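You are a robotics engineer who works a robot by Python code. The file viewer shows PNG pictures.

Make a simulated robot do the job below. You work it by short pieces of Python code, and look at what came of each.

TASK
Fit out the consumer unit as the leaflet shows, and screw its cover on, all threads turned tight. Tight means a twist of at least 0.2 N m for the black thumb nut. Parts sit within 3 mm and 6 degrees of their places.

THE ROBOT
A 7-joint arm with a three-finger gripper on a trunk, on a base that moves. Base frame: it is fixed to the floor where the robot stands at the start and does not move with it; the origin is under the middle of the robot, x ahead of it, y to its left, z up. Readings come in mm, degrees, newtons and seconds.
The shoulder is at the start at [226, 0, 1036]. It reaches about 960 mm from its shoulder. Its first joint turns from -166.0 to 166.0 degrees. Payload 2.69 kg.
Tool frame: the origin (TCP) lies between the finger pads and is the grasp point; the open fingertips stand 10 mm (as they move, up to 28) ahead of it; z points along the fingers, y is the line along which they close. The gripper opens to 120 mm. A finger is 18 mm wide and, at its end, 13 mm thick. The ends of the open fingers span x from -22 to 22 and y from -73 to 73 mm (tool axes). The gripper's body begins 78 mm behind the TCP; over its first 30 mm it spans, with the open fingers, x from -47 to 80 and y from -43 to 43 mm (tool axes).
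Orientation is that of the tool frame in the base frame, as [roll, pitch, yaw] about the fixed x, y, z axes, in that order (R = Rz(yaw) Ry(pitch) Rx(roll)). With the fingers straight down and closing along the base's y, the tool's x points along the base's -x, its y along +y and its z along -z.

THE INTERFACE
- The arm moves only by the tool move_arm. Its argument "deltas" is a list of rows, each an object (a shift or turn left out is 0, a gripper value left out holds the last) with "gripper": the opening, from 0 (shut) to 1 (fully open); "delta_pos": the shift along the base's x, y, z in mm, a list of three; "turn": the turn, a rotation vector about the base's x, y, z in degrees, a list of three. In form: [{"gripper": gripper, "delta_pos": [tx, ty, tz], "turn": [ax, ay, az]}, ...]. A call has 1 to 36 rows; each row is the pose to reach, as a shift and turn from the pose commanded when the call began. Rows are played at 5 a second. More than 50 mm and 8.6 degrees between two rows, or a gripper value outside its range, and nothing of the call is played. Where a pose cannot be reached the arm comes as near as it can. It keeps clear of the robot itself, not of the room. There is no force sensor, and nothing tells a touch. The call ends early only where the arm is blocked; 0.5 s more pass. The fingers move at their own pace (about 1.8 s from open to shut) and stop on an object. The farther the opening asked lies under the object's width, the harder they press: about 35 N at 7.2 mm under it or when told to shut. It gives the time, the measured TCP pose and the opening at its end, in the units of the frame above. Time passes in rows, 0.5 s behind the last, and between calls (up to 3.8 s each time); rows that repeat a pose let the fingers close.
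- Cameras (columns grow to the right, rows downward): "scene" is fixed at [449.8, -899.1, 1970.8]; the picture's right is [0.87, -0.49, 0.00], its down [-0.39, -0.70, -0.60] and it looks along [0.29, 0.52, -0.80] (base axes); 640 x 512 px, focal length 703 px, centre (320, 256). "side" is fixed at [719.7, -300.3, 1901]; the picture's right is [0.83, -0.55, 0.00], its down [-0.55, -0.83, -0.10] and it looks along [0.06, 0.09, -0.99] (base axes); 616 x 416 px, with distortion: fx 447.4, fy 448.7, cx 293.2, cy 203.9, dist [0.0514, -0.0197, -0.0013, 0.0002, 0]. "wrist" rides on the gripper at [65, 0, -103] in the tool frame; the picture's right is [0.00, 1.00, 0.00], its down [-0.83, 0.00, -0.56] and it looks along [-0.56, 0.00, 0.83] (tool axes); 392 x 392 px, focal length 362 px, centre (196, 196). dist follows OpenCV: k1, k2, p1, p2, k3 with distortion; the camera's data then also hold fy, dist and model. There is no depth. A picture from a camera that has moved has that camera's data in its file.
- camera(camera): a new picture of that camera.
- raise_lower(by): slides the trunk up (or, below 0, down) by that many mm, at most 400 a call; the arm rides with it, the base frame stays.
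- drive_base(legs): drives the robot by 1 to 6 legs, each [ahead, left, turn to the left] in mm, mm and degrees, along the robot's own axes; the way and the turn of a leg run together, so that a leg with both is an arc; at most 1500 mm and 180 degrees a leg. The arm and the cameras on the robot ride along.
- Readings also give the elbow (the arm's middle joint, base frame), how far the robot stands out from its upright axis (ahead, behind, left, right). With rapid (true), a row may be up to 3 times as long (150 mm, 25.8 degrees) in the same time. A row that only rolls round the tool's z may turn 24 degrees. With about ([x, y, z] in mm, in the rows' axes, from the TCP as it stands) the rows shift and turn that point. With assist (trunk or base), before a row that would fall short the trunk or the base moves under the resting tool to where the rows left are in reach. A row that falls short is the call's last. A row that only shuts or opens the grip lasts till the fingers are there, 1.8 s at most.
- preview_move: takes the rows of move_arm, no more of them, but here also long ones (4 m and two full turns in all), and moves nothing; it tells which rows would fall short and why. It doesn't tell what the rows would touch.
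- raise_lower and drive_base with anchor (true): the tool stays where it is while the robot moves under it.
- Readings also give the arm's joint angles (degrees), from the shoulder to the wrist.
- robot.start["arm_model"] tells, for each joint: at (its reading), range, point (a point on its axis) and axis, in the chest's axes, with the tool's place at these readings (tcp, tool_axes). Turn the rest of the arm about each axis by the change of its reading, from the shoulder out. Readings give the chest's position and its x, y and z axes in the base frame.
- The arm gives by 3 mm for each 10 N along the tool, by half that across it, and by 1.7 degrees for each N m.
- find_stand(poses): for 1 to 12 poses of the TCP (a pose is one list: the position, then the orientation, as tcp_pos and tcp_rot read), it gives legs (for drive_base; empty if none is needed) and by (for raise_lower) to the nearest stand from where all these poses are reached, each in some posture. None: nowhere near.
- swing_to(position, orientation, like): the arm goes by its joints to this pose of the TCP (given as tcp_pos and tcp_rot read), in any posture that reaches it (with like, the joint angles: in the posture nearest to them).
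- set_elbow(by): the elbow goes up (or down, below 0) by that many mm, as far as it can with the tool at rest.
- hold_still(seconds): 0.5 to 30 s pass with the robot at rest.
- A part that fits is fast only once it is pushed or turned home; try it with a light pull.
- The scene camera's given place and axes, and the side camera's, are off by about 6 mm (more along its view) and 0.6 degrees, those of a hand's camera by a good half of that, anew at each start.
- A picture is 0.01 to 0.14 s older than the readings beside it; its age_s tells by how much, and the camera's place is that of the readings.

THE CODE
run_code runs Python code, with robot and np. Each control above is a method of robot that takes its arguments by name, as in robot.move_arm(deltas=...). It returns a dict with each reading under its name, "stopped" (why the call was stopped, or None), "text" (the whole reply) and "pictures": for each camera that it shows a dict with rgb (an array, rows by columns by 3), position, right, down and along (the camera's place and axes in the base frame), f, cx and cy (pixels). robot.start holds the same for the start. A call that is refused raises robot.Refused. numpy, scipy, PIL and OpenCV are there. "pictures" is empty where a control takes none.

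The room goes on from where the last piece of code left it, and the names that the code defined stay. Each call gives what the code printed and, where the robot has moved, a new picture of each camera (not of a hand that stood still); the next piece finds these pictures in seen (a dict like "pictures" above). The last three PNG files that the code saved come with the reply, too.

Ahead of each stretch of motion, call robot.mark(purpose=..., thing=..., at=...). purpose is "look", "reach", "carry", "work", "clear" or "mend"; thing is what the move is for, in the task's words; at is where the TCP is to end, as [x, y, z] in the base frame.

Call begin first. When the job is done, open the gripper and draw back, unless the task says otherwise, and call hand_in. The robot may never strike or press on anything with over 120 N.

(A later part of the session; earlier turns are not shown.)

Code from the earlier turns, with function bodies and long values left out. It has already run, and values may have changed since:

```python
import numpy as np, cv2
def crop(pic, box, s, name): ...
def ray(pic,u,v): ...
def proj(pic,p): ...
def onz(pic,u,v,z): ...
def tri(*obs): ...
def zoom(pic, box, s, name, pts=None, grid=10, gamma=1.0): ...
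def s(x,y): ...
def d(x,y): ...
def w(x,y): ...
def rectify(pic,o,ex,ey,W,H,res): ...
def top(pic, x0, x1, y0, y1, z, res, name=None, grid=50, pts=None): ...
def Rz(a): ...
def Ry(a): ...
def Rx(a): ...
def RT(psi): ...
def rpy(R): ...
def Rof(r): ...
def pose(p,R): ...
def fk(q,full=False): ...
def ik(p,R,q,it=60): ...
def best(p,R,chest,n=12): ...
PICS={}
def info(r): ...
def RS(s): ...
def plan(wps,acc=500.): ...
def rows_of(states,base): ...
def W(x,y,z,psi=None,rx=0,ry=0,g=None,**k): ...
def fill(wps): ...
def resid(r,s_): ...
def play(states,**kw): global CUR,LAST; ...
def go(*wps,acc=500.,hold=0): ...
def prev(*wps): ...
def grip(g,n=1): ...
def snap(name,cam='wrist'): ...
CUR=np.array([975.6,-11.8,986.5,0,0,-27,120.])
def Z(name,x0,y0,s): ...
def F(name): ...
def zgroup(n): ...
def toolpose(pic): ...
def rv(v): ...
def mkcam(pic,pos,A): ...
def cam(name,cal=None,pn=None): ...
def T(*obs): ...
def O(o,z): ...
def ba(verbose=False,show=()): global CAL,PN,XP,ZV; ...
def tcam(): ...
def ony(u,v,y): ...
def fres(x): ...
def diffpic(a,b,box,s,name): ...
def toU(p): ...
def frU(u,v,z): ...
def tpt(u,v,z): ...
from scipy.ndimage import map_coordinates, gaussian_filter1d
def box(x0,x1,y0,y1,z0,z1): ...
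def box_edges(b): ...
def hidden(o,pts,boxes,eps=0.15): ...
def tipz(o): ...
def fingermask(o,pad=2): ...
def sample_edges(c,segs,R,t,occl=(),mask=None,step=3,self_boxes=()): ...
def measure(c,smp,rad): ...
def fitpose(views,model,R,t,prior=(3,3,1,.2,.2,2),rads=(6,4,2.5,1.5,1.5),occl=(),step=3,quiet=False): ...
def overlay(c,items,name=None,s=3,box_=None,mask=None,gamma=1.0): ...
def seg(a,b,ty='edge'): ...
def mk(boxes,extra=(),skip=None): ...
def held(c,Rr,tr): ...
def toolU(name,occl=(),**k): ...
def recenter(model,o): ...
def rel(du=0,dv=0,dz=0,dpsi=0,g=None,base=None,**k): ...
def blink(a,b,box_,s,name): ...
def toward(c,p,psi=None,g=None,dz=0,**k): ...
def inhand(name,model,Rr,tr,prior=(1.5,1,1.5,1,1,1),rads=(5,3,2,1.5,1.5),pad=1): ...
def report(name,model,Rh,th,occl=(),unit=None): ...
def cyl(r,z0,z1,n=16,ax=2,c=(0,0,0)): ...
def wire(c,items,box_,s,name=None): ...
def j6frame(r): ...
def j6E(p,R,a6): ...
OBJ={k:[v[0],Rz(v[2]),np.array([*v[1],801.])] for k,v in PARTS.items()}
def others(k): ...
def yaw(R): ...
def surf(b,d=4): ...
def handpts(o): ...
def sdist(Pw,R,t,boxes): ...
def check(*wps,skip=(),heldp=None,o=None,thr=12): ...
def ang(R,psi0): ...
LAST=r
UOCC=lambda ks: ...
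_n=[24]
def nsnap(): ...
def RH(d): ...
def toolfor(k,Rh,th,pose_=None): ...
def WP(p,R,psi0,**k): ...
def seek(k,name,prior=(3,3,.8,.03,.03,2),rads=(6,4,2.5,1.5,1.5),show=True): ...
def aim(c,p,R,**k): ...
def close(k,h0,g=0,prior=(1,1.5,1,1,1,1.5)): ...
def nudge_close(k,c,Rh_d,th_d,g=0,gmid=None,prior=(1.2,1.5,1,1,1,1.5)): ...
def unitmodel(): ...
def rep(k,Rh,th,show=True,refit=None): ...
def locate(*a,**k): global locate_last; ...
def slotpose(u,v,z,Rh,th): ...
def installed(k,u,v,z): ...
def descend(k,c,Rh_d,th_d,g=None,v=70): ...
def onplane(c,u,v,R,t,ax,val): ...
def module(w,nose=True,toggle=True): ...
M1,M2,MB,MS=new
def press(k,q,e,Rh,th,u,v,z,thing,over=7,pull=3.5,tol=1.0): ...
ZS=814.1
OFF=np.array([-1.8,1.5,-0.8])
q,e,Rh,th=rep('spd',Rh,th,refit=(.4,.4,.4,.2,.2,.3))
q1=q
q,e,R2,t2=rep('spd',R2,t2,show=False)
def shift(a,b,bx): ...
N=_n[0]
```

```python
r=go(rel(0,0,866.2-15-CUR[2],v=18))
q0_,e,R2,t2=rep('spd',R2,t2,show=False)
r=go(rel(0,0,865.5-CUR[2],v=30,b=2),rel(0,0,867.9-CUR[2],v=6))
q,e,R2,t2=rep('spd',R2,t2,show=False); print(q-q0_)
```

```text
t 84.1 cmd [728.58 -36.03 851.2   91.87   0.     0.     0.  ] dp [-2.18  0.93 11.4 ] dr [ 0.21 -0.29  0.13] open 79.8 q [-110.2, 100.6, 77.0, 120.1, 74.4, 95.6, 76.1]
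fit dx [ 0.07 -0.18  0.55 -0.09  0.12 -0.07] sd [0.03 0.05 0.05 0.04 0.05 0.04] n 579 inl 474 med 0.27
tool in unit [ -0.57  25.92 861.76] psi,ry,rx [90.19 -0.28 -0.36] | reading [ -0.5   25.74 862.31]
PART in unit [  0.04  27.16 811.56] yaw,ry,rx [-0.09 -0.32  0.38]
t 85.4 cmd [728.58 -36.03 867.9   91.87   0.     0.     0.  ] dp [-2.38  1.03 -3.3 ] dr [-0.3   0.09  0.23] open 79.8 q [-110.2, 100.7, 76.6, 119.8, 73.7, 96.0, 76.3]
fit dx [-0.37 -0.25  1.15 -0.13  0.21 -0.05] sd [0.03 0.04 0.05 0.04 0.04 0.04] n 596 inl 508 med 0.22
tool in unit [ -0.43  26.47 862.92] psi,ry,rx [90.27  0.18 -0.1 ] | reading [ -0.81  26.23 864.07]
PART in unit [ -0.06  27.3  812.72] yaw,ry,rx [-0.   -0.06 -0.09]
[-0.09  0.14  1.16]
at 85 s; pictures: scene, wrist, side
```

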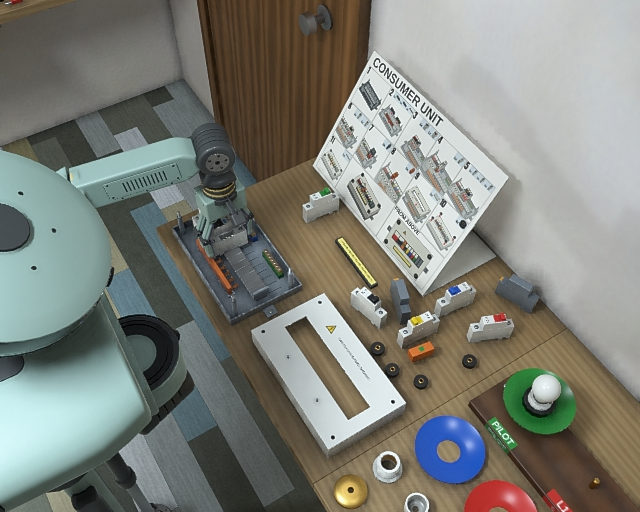

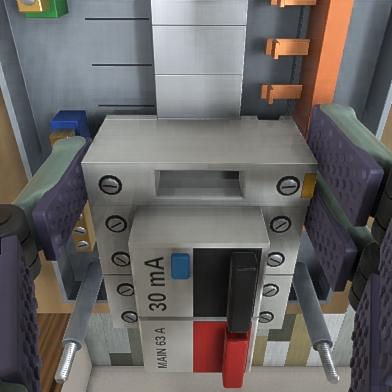

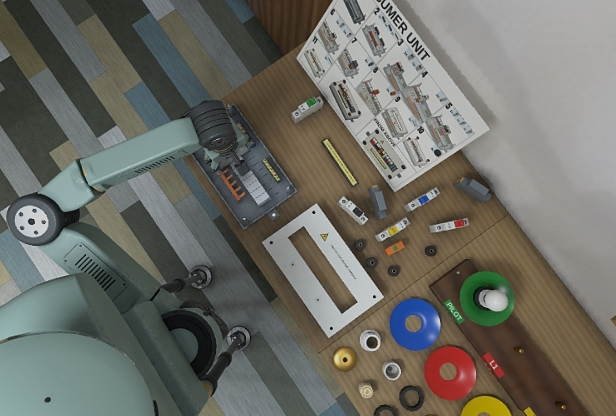

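```python
N=_n[0]
for k in (48,49,50,51,52,53):
    n='w%d'%k; c=cam(n)
    print(k,c['p'].round(1),[shift('w46',n,b) for b in [(97,170,125,195),(272,170,300,196),(30,190,70,250),(325,120,380,220)]],[shift('w50',n,b) for b in [(103,212,131,237),(267,212,295,237),(165,248,196,282),(258,80,305,106)]])
blink('w52','w53',(200,90,340,260),5.5,'a.png')
blink('w52','w53',(60,90,200,260),5.5,'b.png')
```

```text
48 [726.8 -34.2 864.8] [array([-0.21,  0.19]), array([-0.13,  0.23]), array([-0.45,  0.31]), array([0.31, 0.53])] [array([ 0.56, -0.46]), array([-0.15, -0.52]), array([ 0.58, -0.31]), array([-0.09,  0.19])]
49 [725.9 -35.1 869.1] [array([-0.02,  0.24]), array([-0.11,  0.44]), array([-0.12,  0.19]), array([0.06, 0.3 ])] [array([-2.95,  2.39]), array([0.97, 0.61]), array([ 0.31, -7.83]), array([-2.15, -1.16])]
50 [727.6 -34.5 863.1] [array([0.07, 0.34]), array([0.04, 0.42]), array([-0.22,  0.28]), array([0.21, 0.6 ])] [array([0., 0.]), array([0., 0.]), array([0., 0.]), array([0., 0.])]
51 [726.7 -33.3 866.4] [array([0.05, 0.34]), array([-0.02,  0.4 ]), array([-0.12,  0.21]), array([0.02, 0.35])] [array([-0.42,  2.87]), array([0.43, 1.63]), array([ 0.27, -7.14]), array([-1.32, -2.41])]
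52 [726.4 -34.8 862.3] [array([-0.78,  2.95]), array([0.74, 3.02]), array([-0.01,  0.29]), array([0.07, 0.57])] [array([-1.09,  2.3 ]), array([0.55, 2.51]), array([-0.74,  3.43]), array([0.82, 0.97])]
53 [726.1 -34.3 864.1] [array([-0.8,  3. ]), array([0.72, 3.04]), array([0.05, 0.31]), array([0.01, 0.49])] [array([-0.56, -0.38]), array([ 0.37, -0.31]), array([-0.13, -0.31]), array([ 0.27, -0.11])]
at 85 s; pictures: a.png, b.png
```

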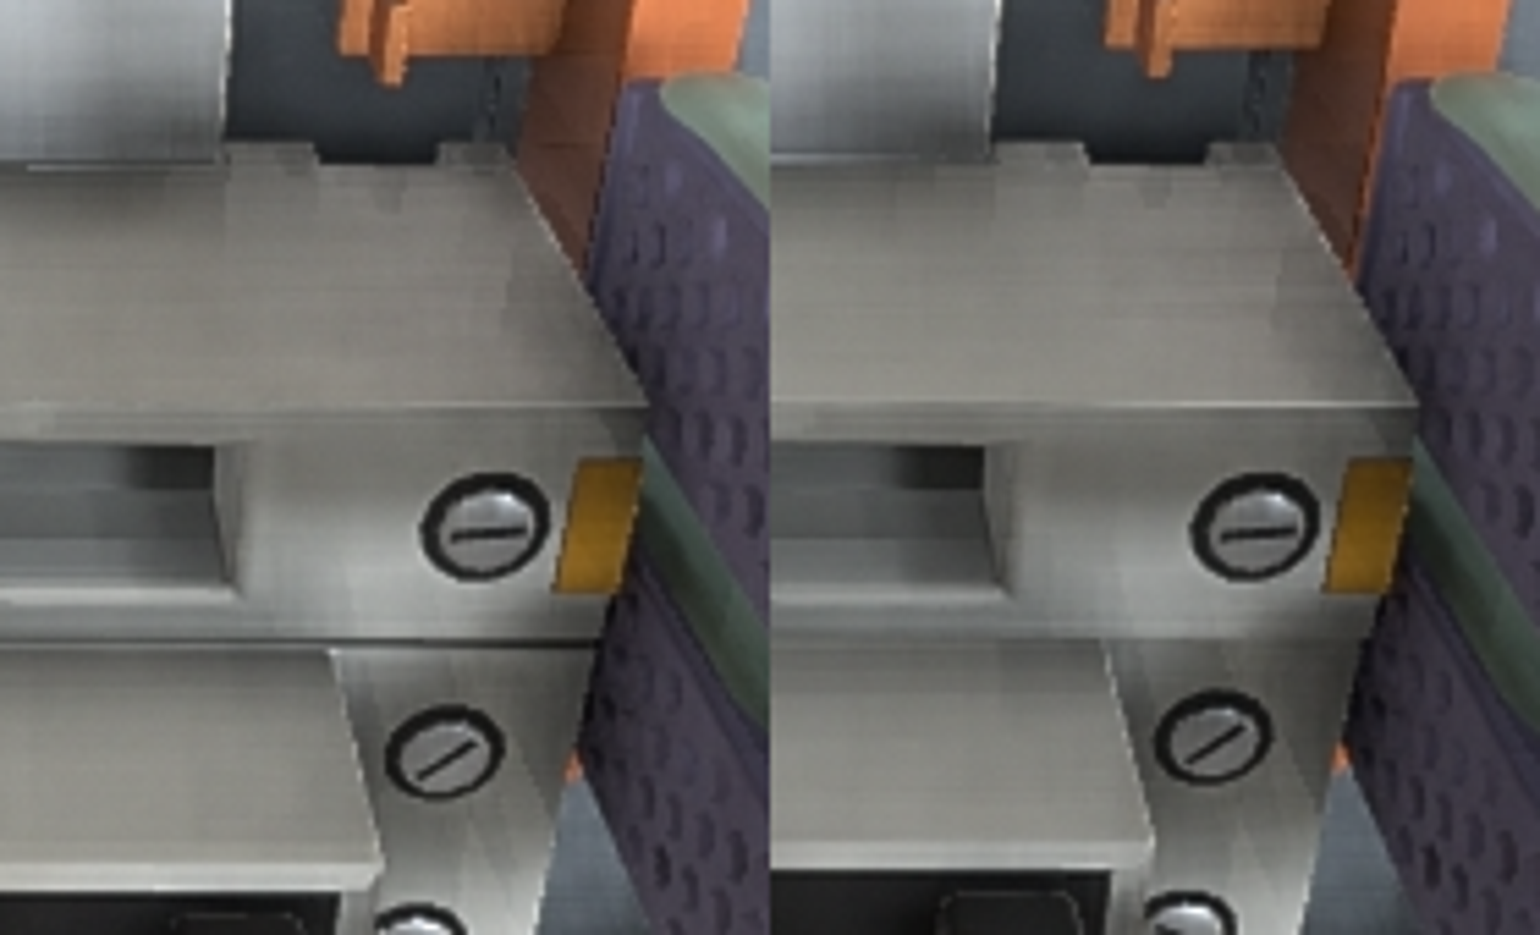

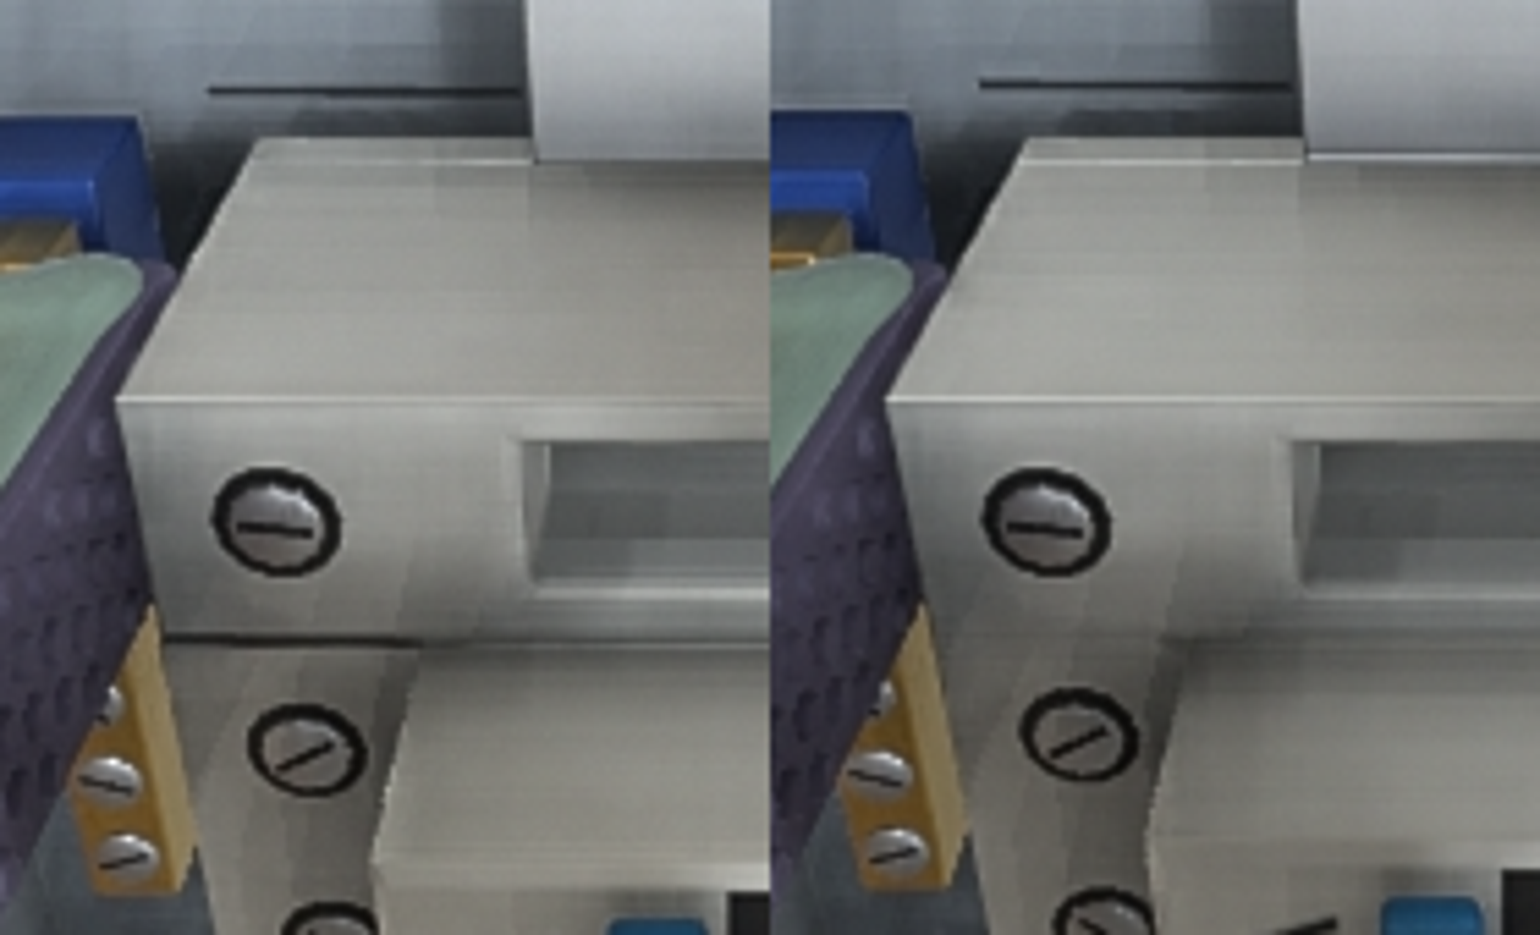

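```python
r=go(rel(0,0,864.6-8-CUR[2],v=18))
R2,t2=inhand('w53',MS,R2,t2+[0,0,-1.6],prior=(.4,.4,.4,.3,.3,.3))
q0_,e,R2,t2=rep('spd',R2,t2,show=False)
r=go(rel(0,0,864-CUR[2],v=25,b=1.5),rel(0,0,866.0-CUR[2],v=6))
q,e,R2,t2=rep('spd',R2,t2,show=False); print(q-q0_)
N=_n[0]; print([shift('w%d'%(N-1),'w%d'%N,b) for b in [(97,172,125,198),(272,172,300,198),(103,212,131,237),(267,212,295,237),(165,248,196,282),(258,80,305,106)]])
```

```text
t 86.4 cmd [728.58 -36.03 856.6   91.87   0.     0.     0.  ] dp [-1.28  1.53  5.5 ] dr [0.09 0.3  0.23] open 79.8 q [-109.9, 100.8, 77.1, 119.8, 74.2, 96.0, 76.0]
fit dx [ 0.14  0.08 -0.01  0.11  0.61 -0.04] sd [0.08 0.08 0.19 0.24 0.1  0.14] n 208 inl 164 med 0.19
in hand [-0.85 -0.21 48.59] [ 0.11  0.61 -0.04]
fit dx [ 0.17  0.66  0.44 -0.09  0.12  0.  ] sd [0.03 0.04 0.05 0.04 0.04 0.04] n 582 inl 503 med 0.23
tool in unit [ -0.32  26.33 862.06] psi,ry,rx [90.21 -0.22  0.13] | reading [ -0.12  26.99 862.5 ]
PART in unit [ -0.23  27.37 813.47] yaw,ry,rx [-0.03  0.07 -0.3 ]
t 87.1 cmd [728.58 -36.03 866.    91.87   0.     0.     0.  ] dp [-1.38  1.63 -3.8 ] dr [-0.1   0.1   0.13] open 79.8 q [-110.2, 100.7, 76.7, 119.9, 73.9, 96.0, 76.1]
fit dx [ 0.13  0.2   0.62 -0.12  0.17 -0.08] sd [0.03 0.05 0.05 0.04 0.04 0.04] n 591 inl 472 med 0.27
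tool in unit [ -0.41  26.43 862.1 ] psi,ry,rx [90.23  0.   -0.1 ] | reading [ -0.28  26.62 862.72]
PART in unit [ -0.12  27.28 813.51] yaw,ry,rx [-0.01 -0.16 -0.52]
[ 0.11 -0.09  0.04]
[array([ 0.08, -0.05]), array([ 0.01, -0.03]), array([-0.22, -0.4 ]), array([-0.18,  0.02]), array([-0.57, -0.44]), array([0.01, 0.19])]
at 87 s; pictures: scene, wrist, side
```

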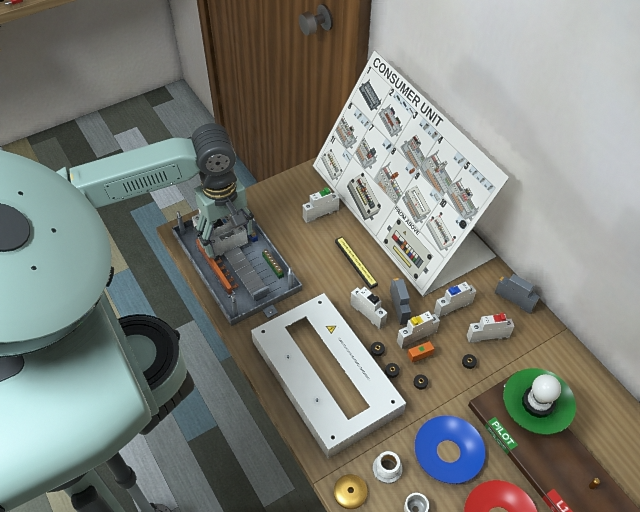

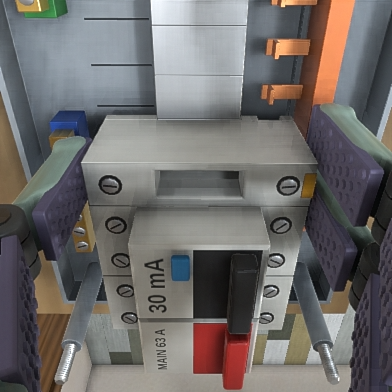

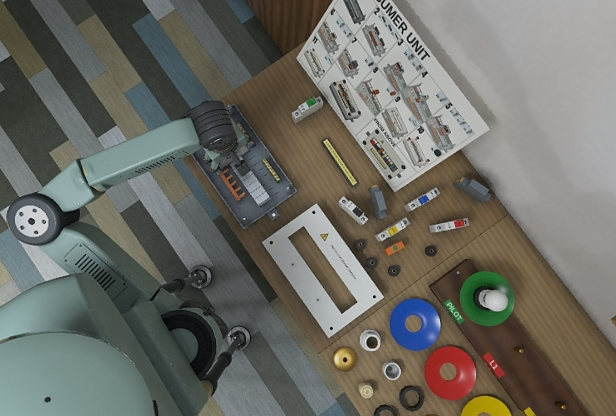

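```python
def ring(name,u,v,r=15):
    g=PICS[name]['rgb'].astype(float).mean(2)
    for it in range(3):
        pts=[]
        for a in np.linspace(0,2*np.pi,72,endpoint=False):
            rr=np.arange(r*0.45,r*1.05,0.1); pr=map_coordinates(g,[v+rr*np.sin(a)*0.9-.5,u+rr*np.cos(a)-.5],order=1)
            d_=gaussian_filter1d(pr,5,order=1); j0=np.argmin(pr); j=j0+np.argmax(d_[j0:]); pts.append((u+rr[j]*np.cos(a),v+rr[j]*np.sin(a)*0.9))
        (u,v),ax,an=cv2.fitEllipse(np.float32(pts))
    return np.array([u,v]),np.round(ax,1)
def screwpair(name,a,b,r):
    c=tcam(); A,ea=ring(name,*a,r); B,eb=ring(name,*b,r)
    oa,da=ray(c,*A); ob,db=ray(c,*B)
    from scipy.optimize import brentq
    z=brentq(lambda z:np.linalg.norm((oa+da*(z-oa[2])/da[2])-(ob+db*(z-ob[2])/db[2]))-62,-60,120)
    pa=oa+da*(z-oa[2])/da[2]; pb=ob+db*(z-ob[2])/db[2]
    return ((pa+pb)/2).round(2),round(pa[0]-pb[0],2),ea,eb
for n,dv in (('w48',0),('w50',0),('w52',2.6),('w54',2.6),('w55',2.6)):
    print(n,'SPD',screwpair(n,(111,182+dv),(287.5,183+dv),15),'\n    RCD',screwpair(n,(117,224+dv*.7),(280,224+dv*.7),14),screwpair(n,(121.5,259+dv*.7),(274.5,259+dv*.7),13)[:2])
```

```text
w48 SPD (array([-0.52, -0.4 ,  6.87]), np.float64(0.31), array([19.4, 23.8]), array([19.4, 23.8])) 
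    RCD (array([-19.18,  -0.47,   7.22]), np.float64(0.16), array([16.9, 21.7]), array([16.8, 21.9])) (array([-38.83,  -1.03,   8.97]), np.float64(0.05))
w50 SPD (array([-0.59, -0.33,  6.88]), np.float64(0.31), array([19.4, 23.8]), array([19.4, 23.9])) 
    RCD (array([-19.04,  -0.56,   6.71]), np.float64(0.15), array([16.9, 21.9]), array([16.9, 21.9])) (array([-37.91,  -0.94,   7.6 ]), np.float64(0.17))
w52 SPD (array([-0.78, -0.36,  5.4 ]), np.float64(0.32), array([19.4, 24. ]), array([19.4, 24.1])) 
    RCD (array([-18.94,  -0.65,   5.14]), np.float64(0.25), array([16.8, 22. ]), array([17.1, 22.1])) (array([-37.46,  -0.92,   5.71]), np.float64(0.18))
w54 SPD (array([-0.78, -0.38,  5.37]), np.float64(0.31), array([19.4, 24. ]), array([19.4, 24.1])) 
    RCD (array([-19.14,  -0.69,   6.05]), np.float64(0.08), array([17. , 22.1]), array([16.4, 25.6])) (array([-38.56,  -1.2 ,   7.55]), np.float64(-0.24))
w55 SPD (array([-0.78, -0.36,  5.39]), np.float64(0.31), array([19.4, 23.9]), array([19.4, 24.1])) 
    RCD (array([-19.01,  -0.74,   6.  ]), np.float64(0.22), array([17. , 22.1]), array([16.4, 25.4])) (array([-38.51,  -1.27,   7.45]), np.float64(0.03))
at 87 s; pictures: none, as the robot has not moved
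```

```python
for a,b,part,bg in [('w11','w13',[(135,30,190,65),(185,235,212,256)],[(0,60,50,160),(270,100,330,150),(205,340,250,392)]),
                    ('w18','w19',[(178,48,222,105),(186,200,212,236)],[(222,45,310,145),(340,200,392,290),(180,270,215,345)]),
                    ('w26','w27',[(178,52,222,108),(186,200,212,238)],[(225,40,315,145),(170,330,205,392),(120,20,160,100)]),
                    ('w41','w42',[(160,145,260,225),(100,80,170,130)],[(55,40,100,140),(245,10,310,80),(100,0,170,85)]),
                    ('w54','w55',[(97,172,125,198),(272,172,300,198)],[(10,0,70,20),(258,30,310,106),(45,335,90,385),(300,335,345,385),(90,10,160,112)])]:
    print(a,b,PICS[a]['cmd'][2],PICS[b]['cmd'][2],'part',[shift(a,b,x) for x in part],'bg',[shift(a,b,x) for x in bg])
```

```text
w11 w13 833.0 848.0 part [array([-0.05,  0.06]), array([-0.03,  0.  ])] bg [array([-0.23,  0.  ]), array([-0.07,  0.25]), array([-0.05, -0.77])]
w18 w19 838.0 848.7 part [array([ 0.01, -0.01]), array([0.01, 0.01])] bg [array([ 0.02, -0.02]), array([0.08, 0.14]), array([0.06, 0.22])]
w26 w27 838.8848801433265 849.3848801433265 part [array([0.02, 0.01]), array([ 0.01, -0.01])] bg [array([ 0.04, -0.03]), array([0.15, 0.16]), array([ 0.04, -1.  ])]
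w41 w42 883.1356710027638 893.6356710027638 part [array([-0.02,  0.  ]), array([-0.03,  0.02])] bg [array([-0.  , -0.01]), array([-0.02, -0.01]), array([-0.,  0.])]
w54 w55 856.6 866.0 part [array([ 0.08, -0.05]), array([ 0.01, -0.03])] bg [array([0.58, 0.06]), array([0.01, 0.15]), array([-0.32, -0.02]), array([0.29, 1.03]), array([0.22, 0.15])]
at 87 s; pictures: none, as the robot has not moved
```

```python
q0_=q
r=go(rel(0,-2.0,-1.0,v=10))
q,e,R2,t2=rep('spd',R2,t2,show=False); print(q-q0_)
```

```text
t 87.6 cmd [728.65 -38.03 865.    91.87   0.     0.     0.  ] dp [-1.45  3.43 -2.5 ] dr [-0.1   0.1   0.13] open 79.8 q [-110.2, 100.7, 76.7, 119.9, 73.9, 96.0, 76.1]
fit dx [ 0.2   0.05  0.62 -0.08  0.15 -0.04] sd [0.03 0.05 0.05 0.04 0.04 0.04] n 600 inl 499 med 0.26
tool in unit [ -0.45  26.42 862.38] psi,ry,rx [90.18  0.03 -0.08] | reading [ -0.25  26.46 863.  ]
PART in unit [ -0.17  27.25 813.79] yaw,ry,rx [-0.06 -0.15 -0.54]
[-0.05 -0.03  0.27]
at 88 s; pictures: scene, wrist, side
```

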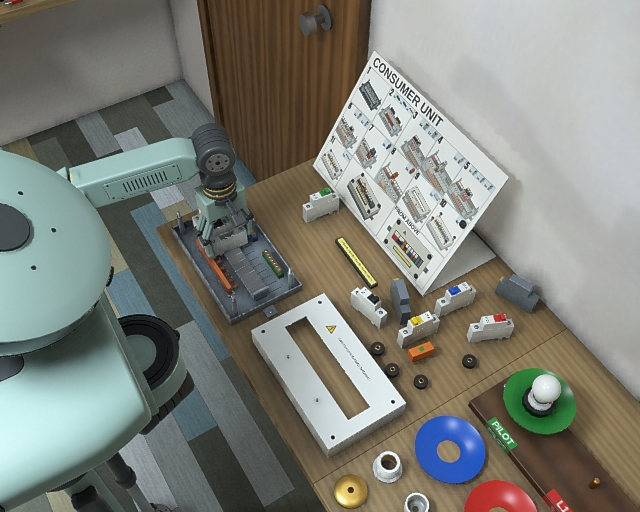

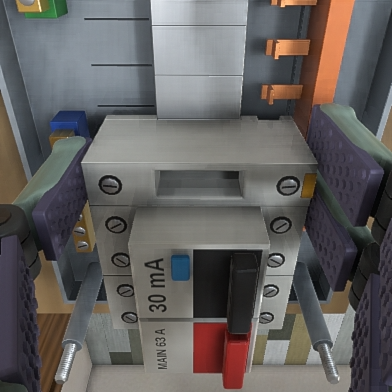

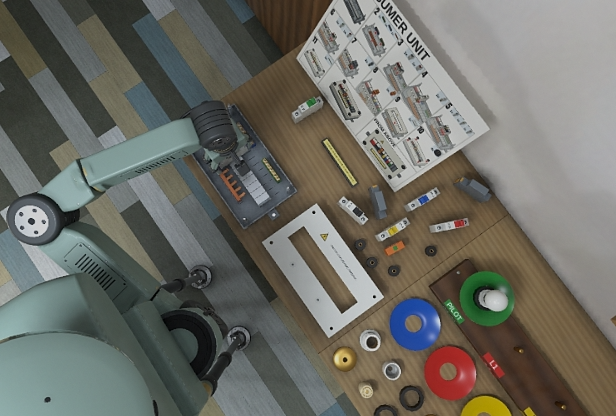

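```python
for a,b in (('w55','w56'),('w54','w56'),('w52','w54')):
    print(a,b,'part',[shift(a,b,x) for x in [(97,172,125,198),(272,172,300,198),(100,108,165,125),(235,108,295,125)]],'\n  fingers',[shift(a,b,x) for x in [(30,190,70,250),(325,120,380,220),(315,225,345,280)]],'\n  rcd',[shift(a,b,x) for x in [(103,212,131,237),(267,212,292,237),(165,248,196,282)]],'\n  bg',[shift(a,b,x) for x in [(258,30,310,106),(45,335,90,385),(300,335,345,385),(90,10,160,112)]])
print(LAST['text'])
zoom(PICS['w56'],(240,90,392,300),6,'a.png',gamma=0.6)
```

```text
w55 w56 part [array([0.02, 0.02]), array([0.  , 0.01]), array([ 0.03, -0.02]), array([-0.08, -0.02])] 
  fingers [array([0.02, 0.03]), array([-0.11, -0.07]), array([-0.02,  0.  ])] 
  rcd [array([ 0.16, -0.29]), array([-0.22, -0.26]), array([-0.02, -0.54])] 
  bg [array([-0.2 ,  0.09]), array([ 0.3 , -0.37]), array([-0.06, -0.12]), array([0.08, 0.1 ])]
w54 w56 part [array([ 0.06, -0.03]), array([ 0.01, -0.01]), array([ 0.11, -0.05]), array([-0.01, -0.08])] 
  fingers [array([ 0.23, -0.01]), array([-0.16,  0.02]), array([-0.2 , -0.05])] 
  rcd [array([-0.1 , -0.63]), array([-0.37, -0.25]), array([-0.57, -0.95])] 
  bg [array([-0.17,  0.25]), array([-0.01, -0.36]), array([0.16, 0.77]), array([0.27, 0.23])]
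w52 w54 part [array([-0.08,  0.08]), array([-0.02,  0.03]), array([-0.13,  0.08]), array([-0.21, -0.14])] 
  fingers [array([-0.2,  0. ]), array([-0.26, -0.29]), array([ 0.18, -0.01])] 
  rcd [array([ 0.46, -0.82]), array([ 0.45, -1.58]), array([ 1.37, -1.45])] 
  bg [array([-0.37, -1.02]), array([-0.32,  0.28]), array([ 0.11, -1.41]), array([-0.1 , -0.95])]
time: 87.6
tcp_pos: [727.2, -34.6, 862.5]
tcp_rot: [179.9, -0.1, -88.0]
opening: 79.8
joint angles: [-110.2, 100.7, 76.7, 119.9, 73.9, 96.0, 76.1]
elbow: [370.7, 6.6, 1053.3]
joints allow a turn about the tool's z of: [100.0, -80.0]
trunk travel left (down, up): [-554.0, 59.0]
robot x, y, heading: [233.1, -338.6, 0.2]
stands out: [554.0, 306.0, 408.0, 306.0]
chest position: [359.7, -337.2, 977.6]
chest axes: [[1.0, 0.0002, 0.0001], [-0.0002, 1.0, -0.0003], [-0.0001, 0.0003, 1.0]]
at 88 s; pictures: a.png
```

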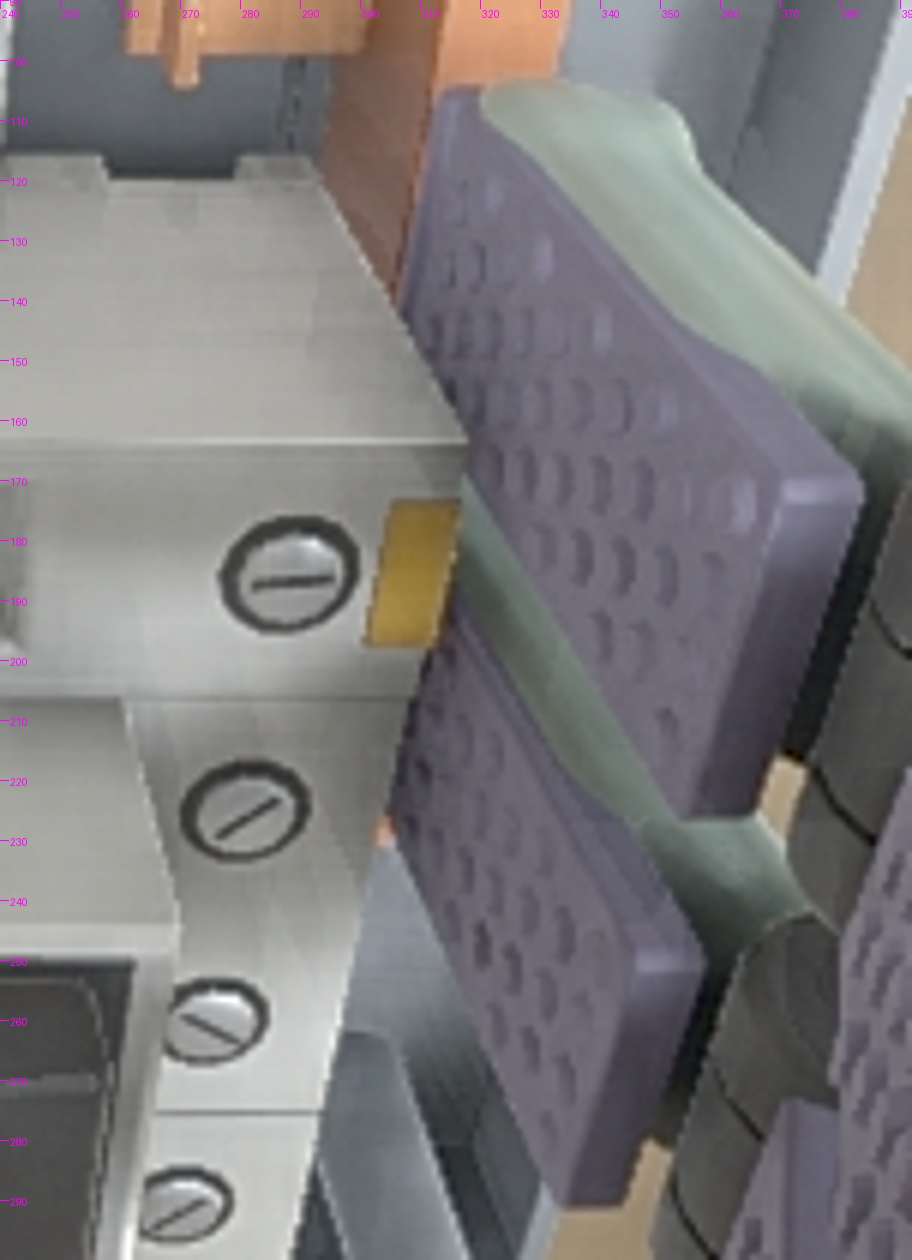

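```python
q0_=q
r=go(rel(0,-2.5,0,v=15))
q,e,R2,t2=rep('spd',R2,t2,show=False); print(q-q0_)
```

```text
t 88.2 cmd [728.73 -40.53 865.    91.87   0.     0.     0.  ] dp [-2.23  2.53 -1.9 ] dr [-0.    0.1   0.13] open 79.8 q [-110.2, 100.8, 76.6, 120.5, 74.0, 95.9, 75.6]
fit dx [-0.66 -0.17  1.17 -0.12  0.17 -0.08] sd [0.03 0.05 0.05 0.04 0.04 0.03] n 596 inl 509 med 0.26
tool in unit [ -0.4   23.35 862.3 ] psi,ry,rx [90.25 -0.13 -0.1 ] | reading [ -1.07  23.2  863.47]
PART in unit [ -0.11  24.31 813.71] yaw,ry,rx [ 0.01 -0.16 -0.39]
[ 0.05 -2.94 -0.08]
at 88 s; pictures: scene, wrist, side
```

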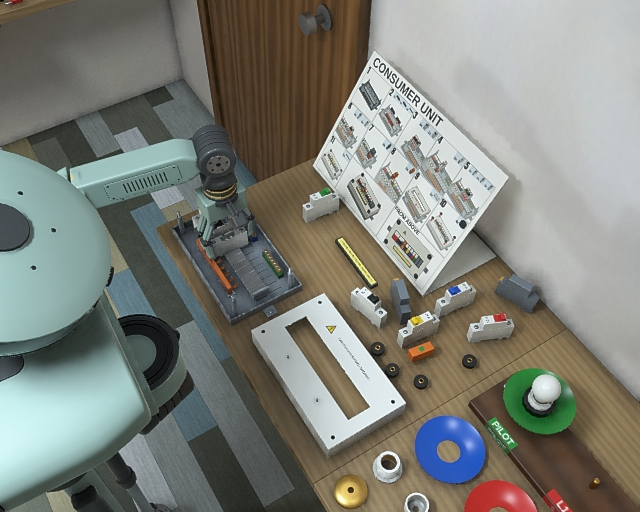

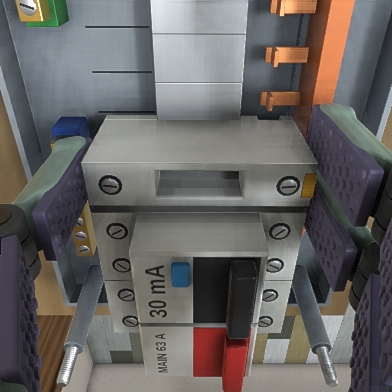

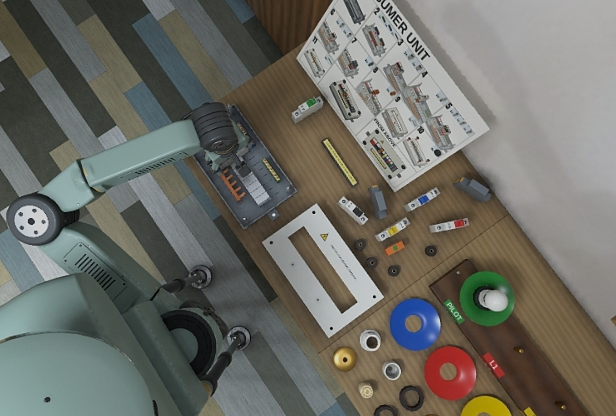

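```python
robot.mark(purpose='mend',thing='surge protector base',at=list(slotpose(0,27,ZS,R2,t2)[0]))
r=go(rel(0,2.0,7,v=30,b=3),rel(0,3.6,13.0,v=30))
q,e,R2,t2=rep('spd',R2,t2)
```

```text
t 89.1 cmd [728.61 -36.93 878.    91.87   0.     0.     0.  ] dp [-2.01  1.03 -2.8 ] dr [-0.41  0.19  0.23] open 79.8 q [-110.0, 101.5, 75.4, 119.3, 72.5, 96.8, 76.0]
fit dx [-0.45  0.01  0.85 -0.14  0.16 -0.06] sd [0.04 0.05 0.05 0.04 0.05 0.04] n 585 inl 501 med 0.25
tool in unit [ -0.4   24.84 873.79] psi,ry,rx [90.31  0.21 -0.03] | reading [ -0.86  24.86 874.64]
PART in unit [ -0.17  25.52 825.2 ] yaw,ry,rx [ 0.08 -0.09 -0.72]
at 89 s; pictures: scene, wrist, side, a.png
```

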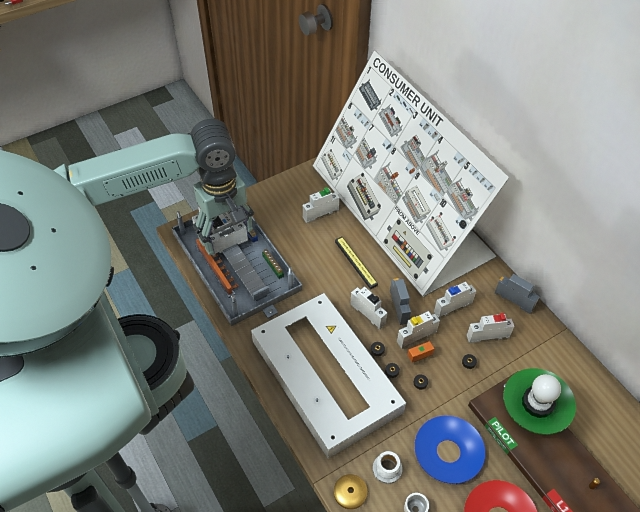

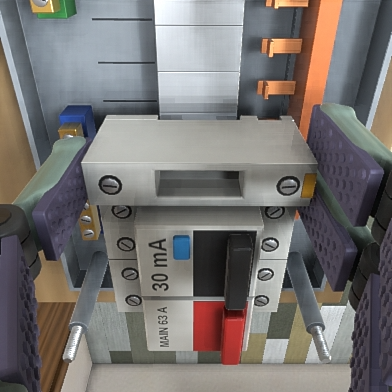

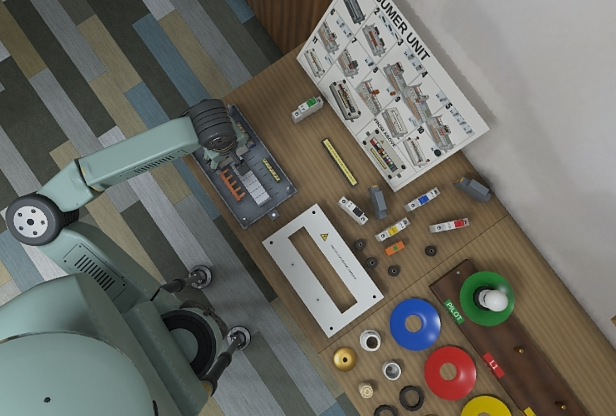

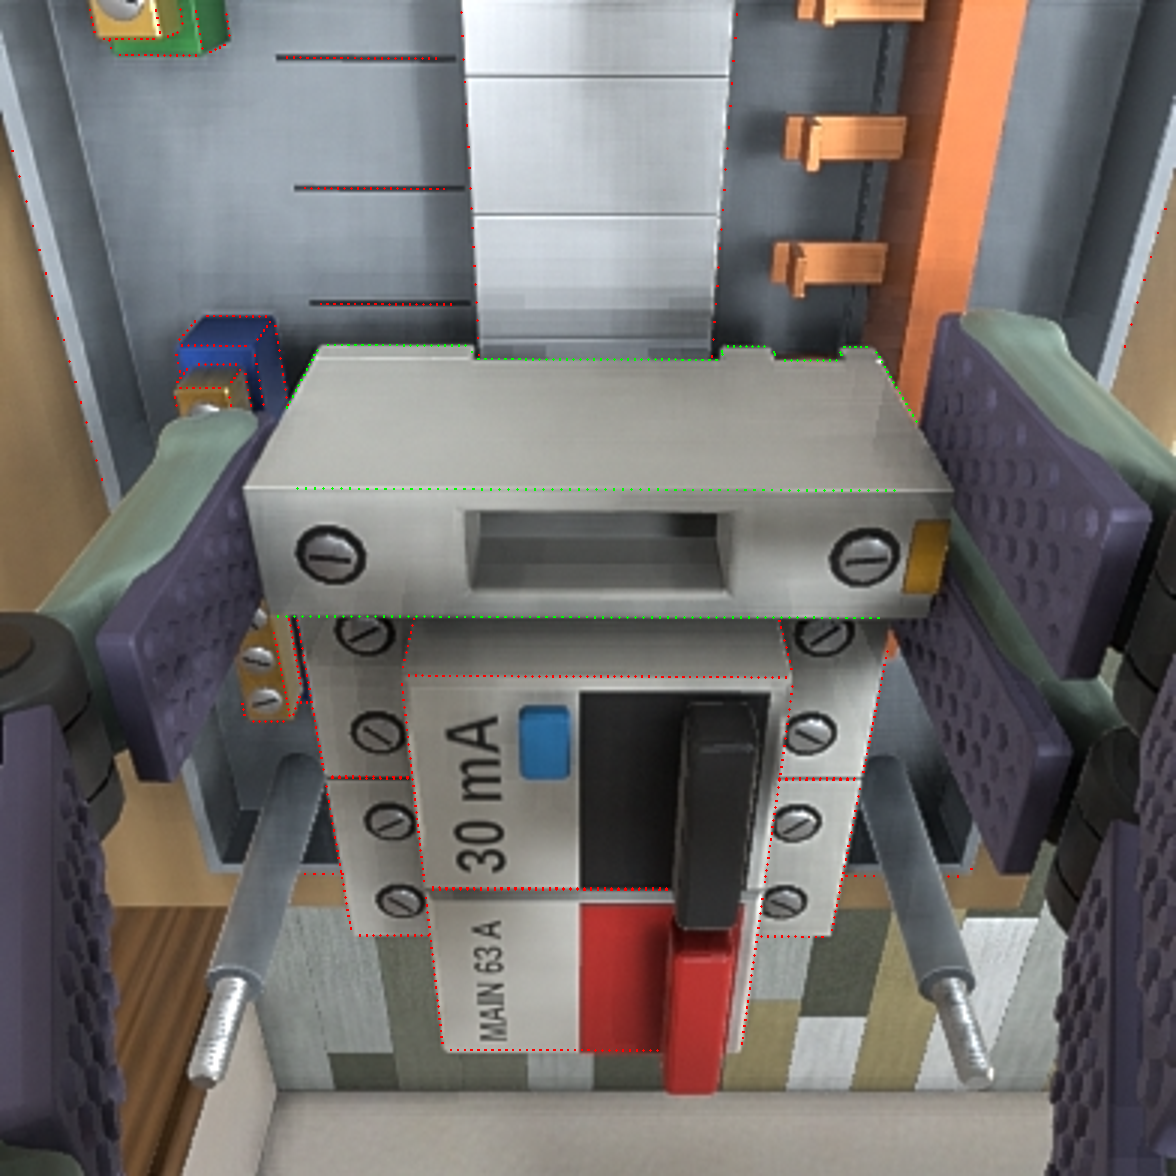

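```python
zn=CUR[2]-1.4+(813.7-q[2])
r=go(rel(-0.3,1.6,-2,v=15,b=1.5),rel(-0.3,1.6,zn-10.5-CUR[2],v=25))
q0_,e,R2,t2=rep('spd',R2,t2,show=False)
r=go(rel(0,0,zn+3.8-CUR[2],v=30))
q,e,R2,t2=rep('spd',R2,t2,show=False); print(q-q0_)
```

```text
t 90.4 cmd [728.25 -35.34 854.6   91.87   0.     0.     0.  ] dp [-1.05  0.54  8.5 ] dr [0.1  0.1  0.13] open 79.8 q [-110.0, 100.6, 77.0, 119.8, 74.2, 95.9, 76.1]
fit dx [-0.15  0.45  0.54 -0.03  0.18 -0.01] sd [0.03 0.05 0.05 0.04 0.04 0.04] n 593 inl 488 med 0.27
tool in unit [ -0.32  26.33 861.83] psi,ry,rx [90.22 -0.09 -0.09] | reading [ -0.46  26.79 862.37]
PART in unit [ -0.03  27.27 813.25] yaw,ry,rx [-0.02 -0.15 -0.42]
t 91.3 cmd [728.25 -35.34 868.9   91.87   0.     0.     0.  ] dp [-0.95  0.54 -5.7 ] dr [0.1  0.1  0.13] open 79.8 q [-110.2, 100.7, 76.6, 120.0, 74.0, 96.0, 76.0]
fit dx [-0.15  0.46  0.55 -0.01  0.18 -0.01] sd [0.03 0.05 0.05 0.04 0.04 0.04] n 597 inl 497 med 0.27
tool in unit [ -0.27  26.28 861.9 ] psi,ry,rx [90.22 -0.06 -0.09] | reading [ -0.41  26.75 862.45]
PART in unit [  0.01  27.19 813.31] yaw,ry,rx [-0.02 -0.15 -0.46]
[ 0.04 -0.08  0.07]
at 91 s; pictures: scene, wrist, side
```

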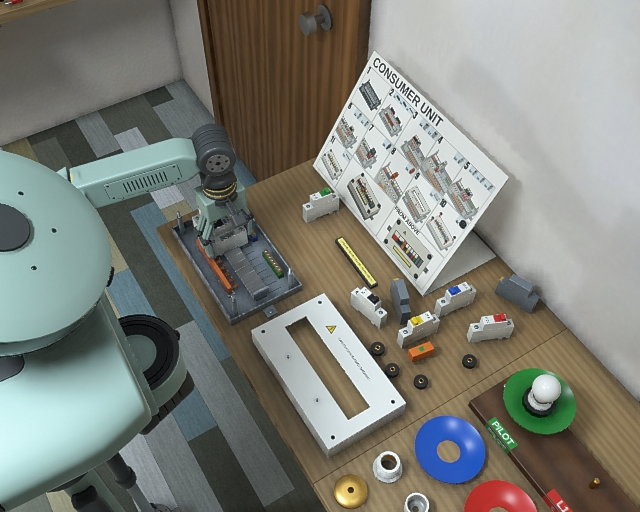

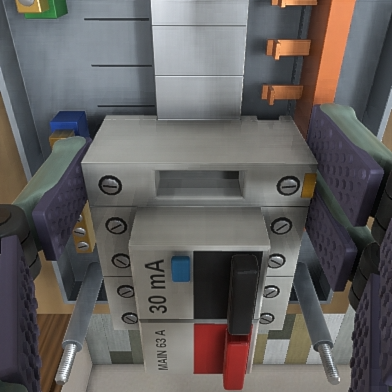

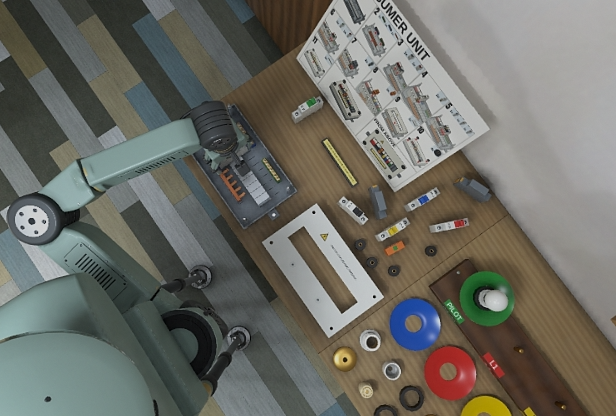

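```python
ZS=814.0
installed('spd',0,27,ZS)
robot.mark(purpose='clear',thing='surge protector base',at=[728,-35,920])
r=go(rel(0,0,-3.5,g=89,v=12),hold=1)
Rh_d=RH(90); th_d=np.array([-1.2,0,72.7])
def approach(k,thing,psi0,mid=(),g=61,h=30,thr=12):
    pg,Rg_=toolfor(k,Rh_d,th_d); pre=pg-Rg_[:,2]*h-OFF
    wps=list(mid)+[WP(pre+[0,0,22],Rg_,psi0,g=g,b=18),WP(pre,Rg_,psi0,v=80)]
    print(pg,ang(Rg_,psi0)); check(*wps,skip=('table',),thr=thr); prev(*wps)
    robot.mark(purpose='reach',thing=thing,at=list(pg))
    go(*wps); n=nsnap(); return seek(k,n)
OFF=np.array([-1.2,1.0,-1.2])
c=approach('black','black breaker',180,[rel(0,-3,60,b=35)])
```

```text
t 92.5 cmd [728.25 -35.34 865.4   91.87   0.     0.    89.  ] dp [-1.65  1.24 -0.8 ] dr [0.1  0.1  0.13] open 88.2 q [-110.1, 100.7, 76.6, 119.9, 73.9, 96.1, 76.1]
[ 897.78 -305.43  873.47] (np.float64(193.5390584313837), np.float64(0.00031464222092928204), np.float64(-0.00033305657042052546))
clearance {'rcd': (3.1, [728.0, -35.0, 865.0]), 'spd': (3.1, [728.0, -35.0, 865.0])}
16 rows; every row is in reach
t 96.2 cmd [ 898.98 -306.43  904.67  193.54    0.     -0.     61.  ] dp [-3.48  0.43 -1.37] dr [ 0.02 -0.1  -0.04] open 60.6 q [-63.2, 108.7, 77.9, 111.1, 68.2, 94.0, -64.2]
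fit dx [-1.03 -0.34  0.34  0.   -0.02 -0.25] sd [0.09 0.06 0.21 0.03 0.03 0.1 ] n 202 inl 178 med 0.21
black at [ 895.59 -306.05  801.11] yaw 103.3 in tool [  0.04   0.48 102.1 ]
at 96 s; pictures: scene, wrist, side, a.png
```

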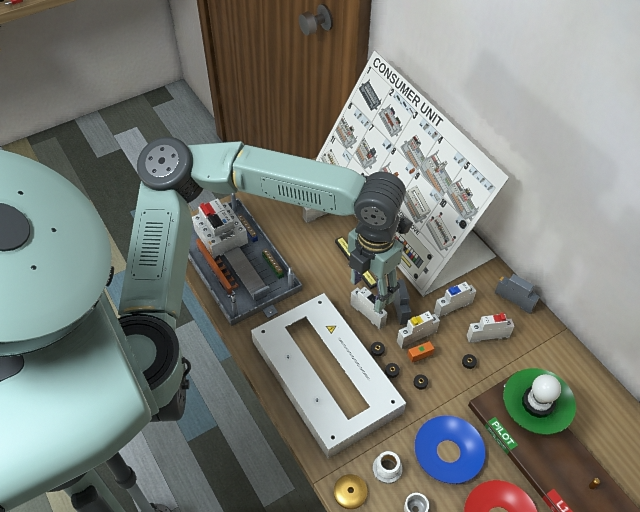

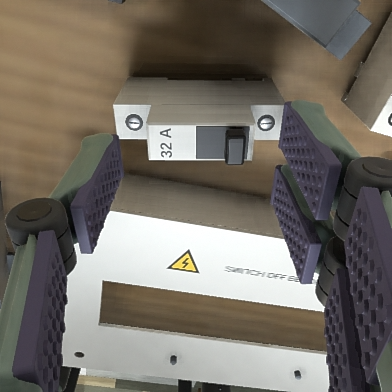

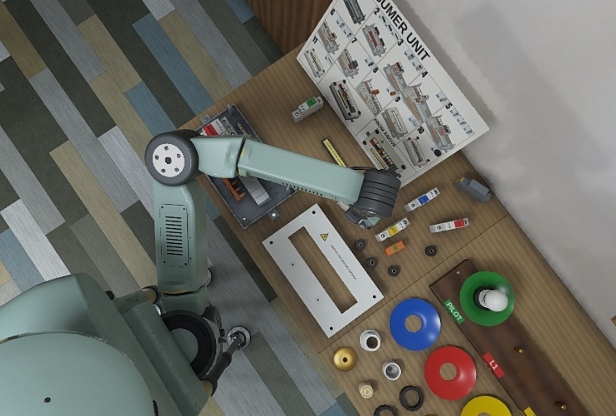

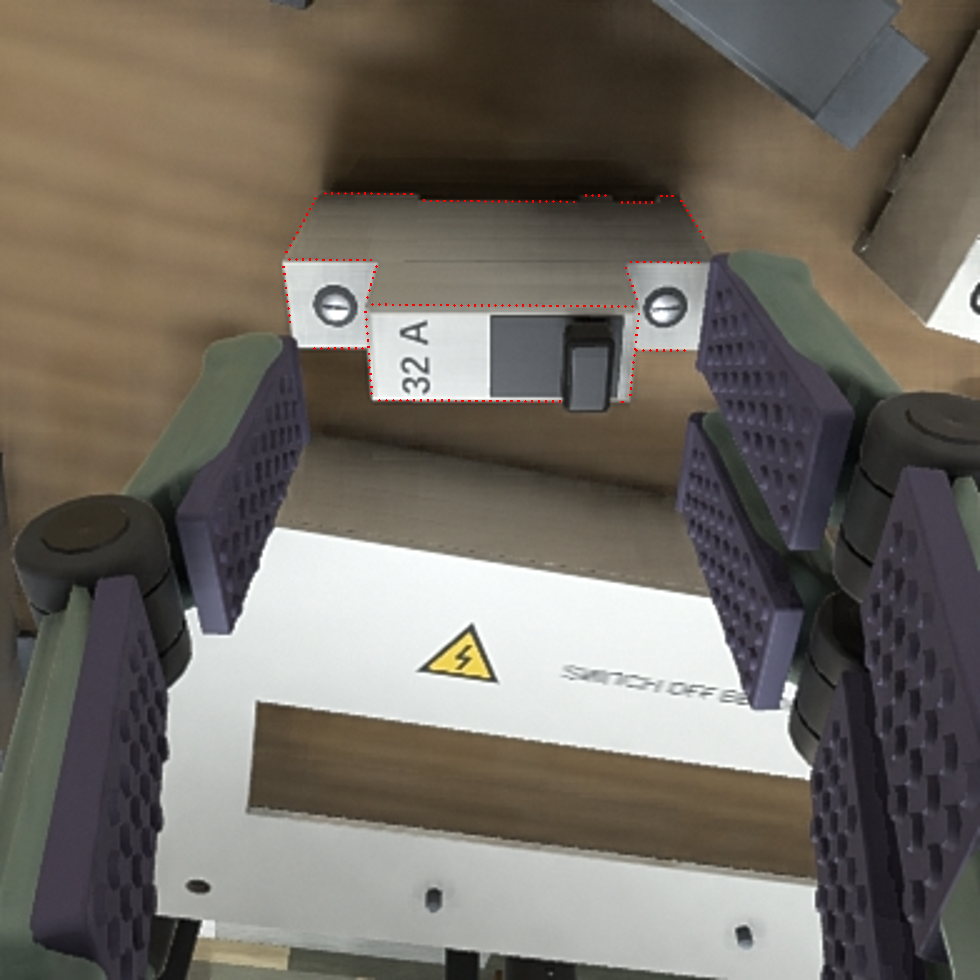

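```python
n_black=('w%d'%_n[0])
c,err=descend('black',c,Rh_d,th_d)
assert np.abs(err).max()<4
Rh,th=nudge_close('black',c,Rh_d,th_d,gmid=55,prior=(1.2,1,1,.3,.3,.7))
assert 44<LAST['opening']<46 and abs(th[0]-th_d[0])<2
def carry(k,thing,Rh,th,v,mids,uoff=-1.5,dv=-5,h=24,thr=10):
    ph,Rt_=slotpose(uoff,v+dv,ZS+h,Rh,th); ph=ph-OFFU; A_=ang(Rt_,90); ps=A_[0]-0.25
    tl=(A_[1],A_[2]) if max(abs(A_[1]),abs(A_[2]))>1 else (0,0)
    wps=list(mids)+[W(ph[0],ph[1],ph[2]+30,ps,*tl,b=25),W(*ph,ps,*tl,v=70)]
    check(*wps,skip=('table',k),heldp=(OBJ[k][0],Rh,th),o=LAST['opening'],thr=thr); prev(*wps)
    robot.mark(purpose='carry',thing=thing,at=list(slotpose(0,v,ZS,Rh,th)[0]))
    go(*wps)
    return rep(k,Rh,th,refit=(.5,.5,.5,.2,.2,.3))
OFFU=np.array([-2.0,1.2,-2.5])
q,e,Rh,th=carry('black','black breaker',Rh,th,9,[rel(0,0,85,b=35,v=180)],uoff=-0.3,h=18)
```

```text
t 97.1 cmd [ 900.27 -306.61  875.27  193.16    0.     -0.02   61.  ] dp [ 0.63  1.51 -1.37] dr [ 0.04 -0.18  0.34] open 60.6 q [-62.8, 106.9, 81.0, 112.2, 71.1, 91.6, -64.5]
fit dx [ 1.23 -0.06  0.18  0.01 -0.07  0.12] sd [0.09 0.06 0.17 0.05 0.04 0.11] n 192 inl 183 med 0.21
black at [ 896.82 -306.11  801.3 ] yaw 103.4 in tool [-3.57 -0.55 72.65]
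grasp error [-2.37 -0.55 -0.05]
t 98.3 cmd [ 897.85 -306.66  875.32  192.92    0.01   -0.09    0.  ] dp [-0.75  0.16 -0.72] dr [0.11 0.01 0.18] open 44.9 q [-63.2, 106.9, 80.9, 112.8, 71.1, 91.5, -64.4]
fit dx [ 0.22  0.18 -0.32 -0.09  0.12 -0.1 ] sd [0.13 0.16 0.33 0.24 0.1  0.16] n 127 inl 123 med 0.06
in hand [-0.98 -0.22 72.38] [-0.09  0.12 -0.1 ]
clearance {'unit': (-0.9, [798.0, -160.0, 946.0]), 'spd': (6.5, [729.0, -59.0, 918.0]), 'bus': (8.3, [729.0, -59.0, 907.0])}
18 rows; every row is in reach
t 102.3 cmd [729.07 -58.86 906.88  91.65   0.     0.     0.  ] dp [-3.27  2.06 -0.88] dr [-0.3  -0.11  0.45] open 44.9 q [-108.9, 102.2, 70.5, 120.2, 69.1, 100.1, 72.6]
fit dx [-0.02  0.06  0.05 -0.05 -0.01  0.01] sd [0.12 0.13 0.3  0.17 0.1  0.14] n 129 inl 119 med 0.10
in hand [-1.   -0.16 72.43] [-0.05 -0.01  0.01]
fit dx [-0.63  0.43  1.29 -0.02 -0.03 -0.08] sd [0.09 0.12 0.08 0.06 0.05 0.04] n 484 inl 429 med 0.26
tool in unit [ -0.95   3.86 904.75] psi,ry,rx [90.3   0.28 -0.02] | reading [ -1.56   4.31 906.03]
PART in unit [ -0.77   4.51 832.32] yaw,ry,rx [ 0.38  0.12 -0.39]
at 102 s; pictures: scene, wrist, side, a.png
```

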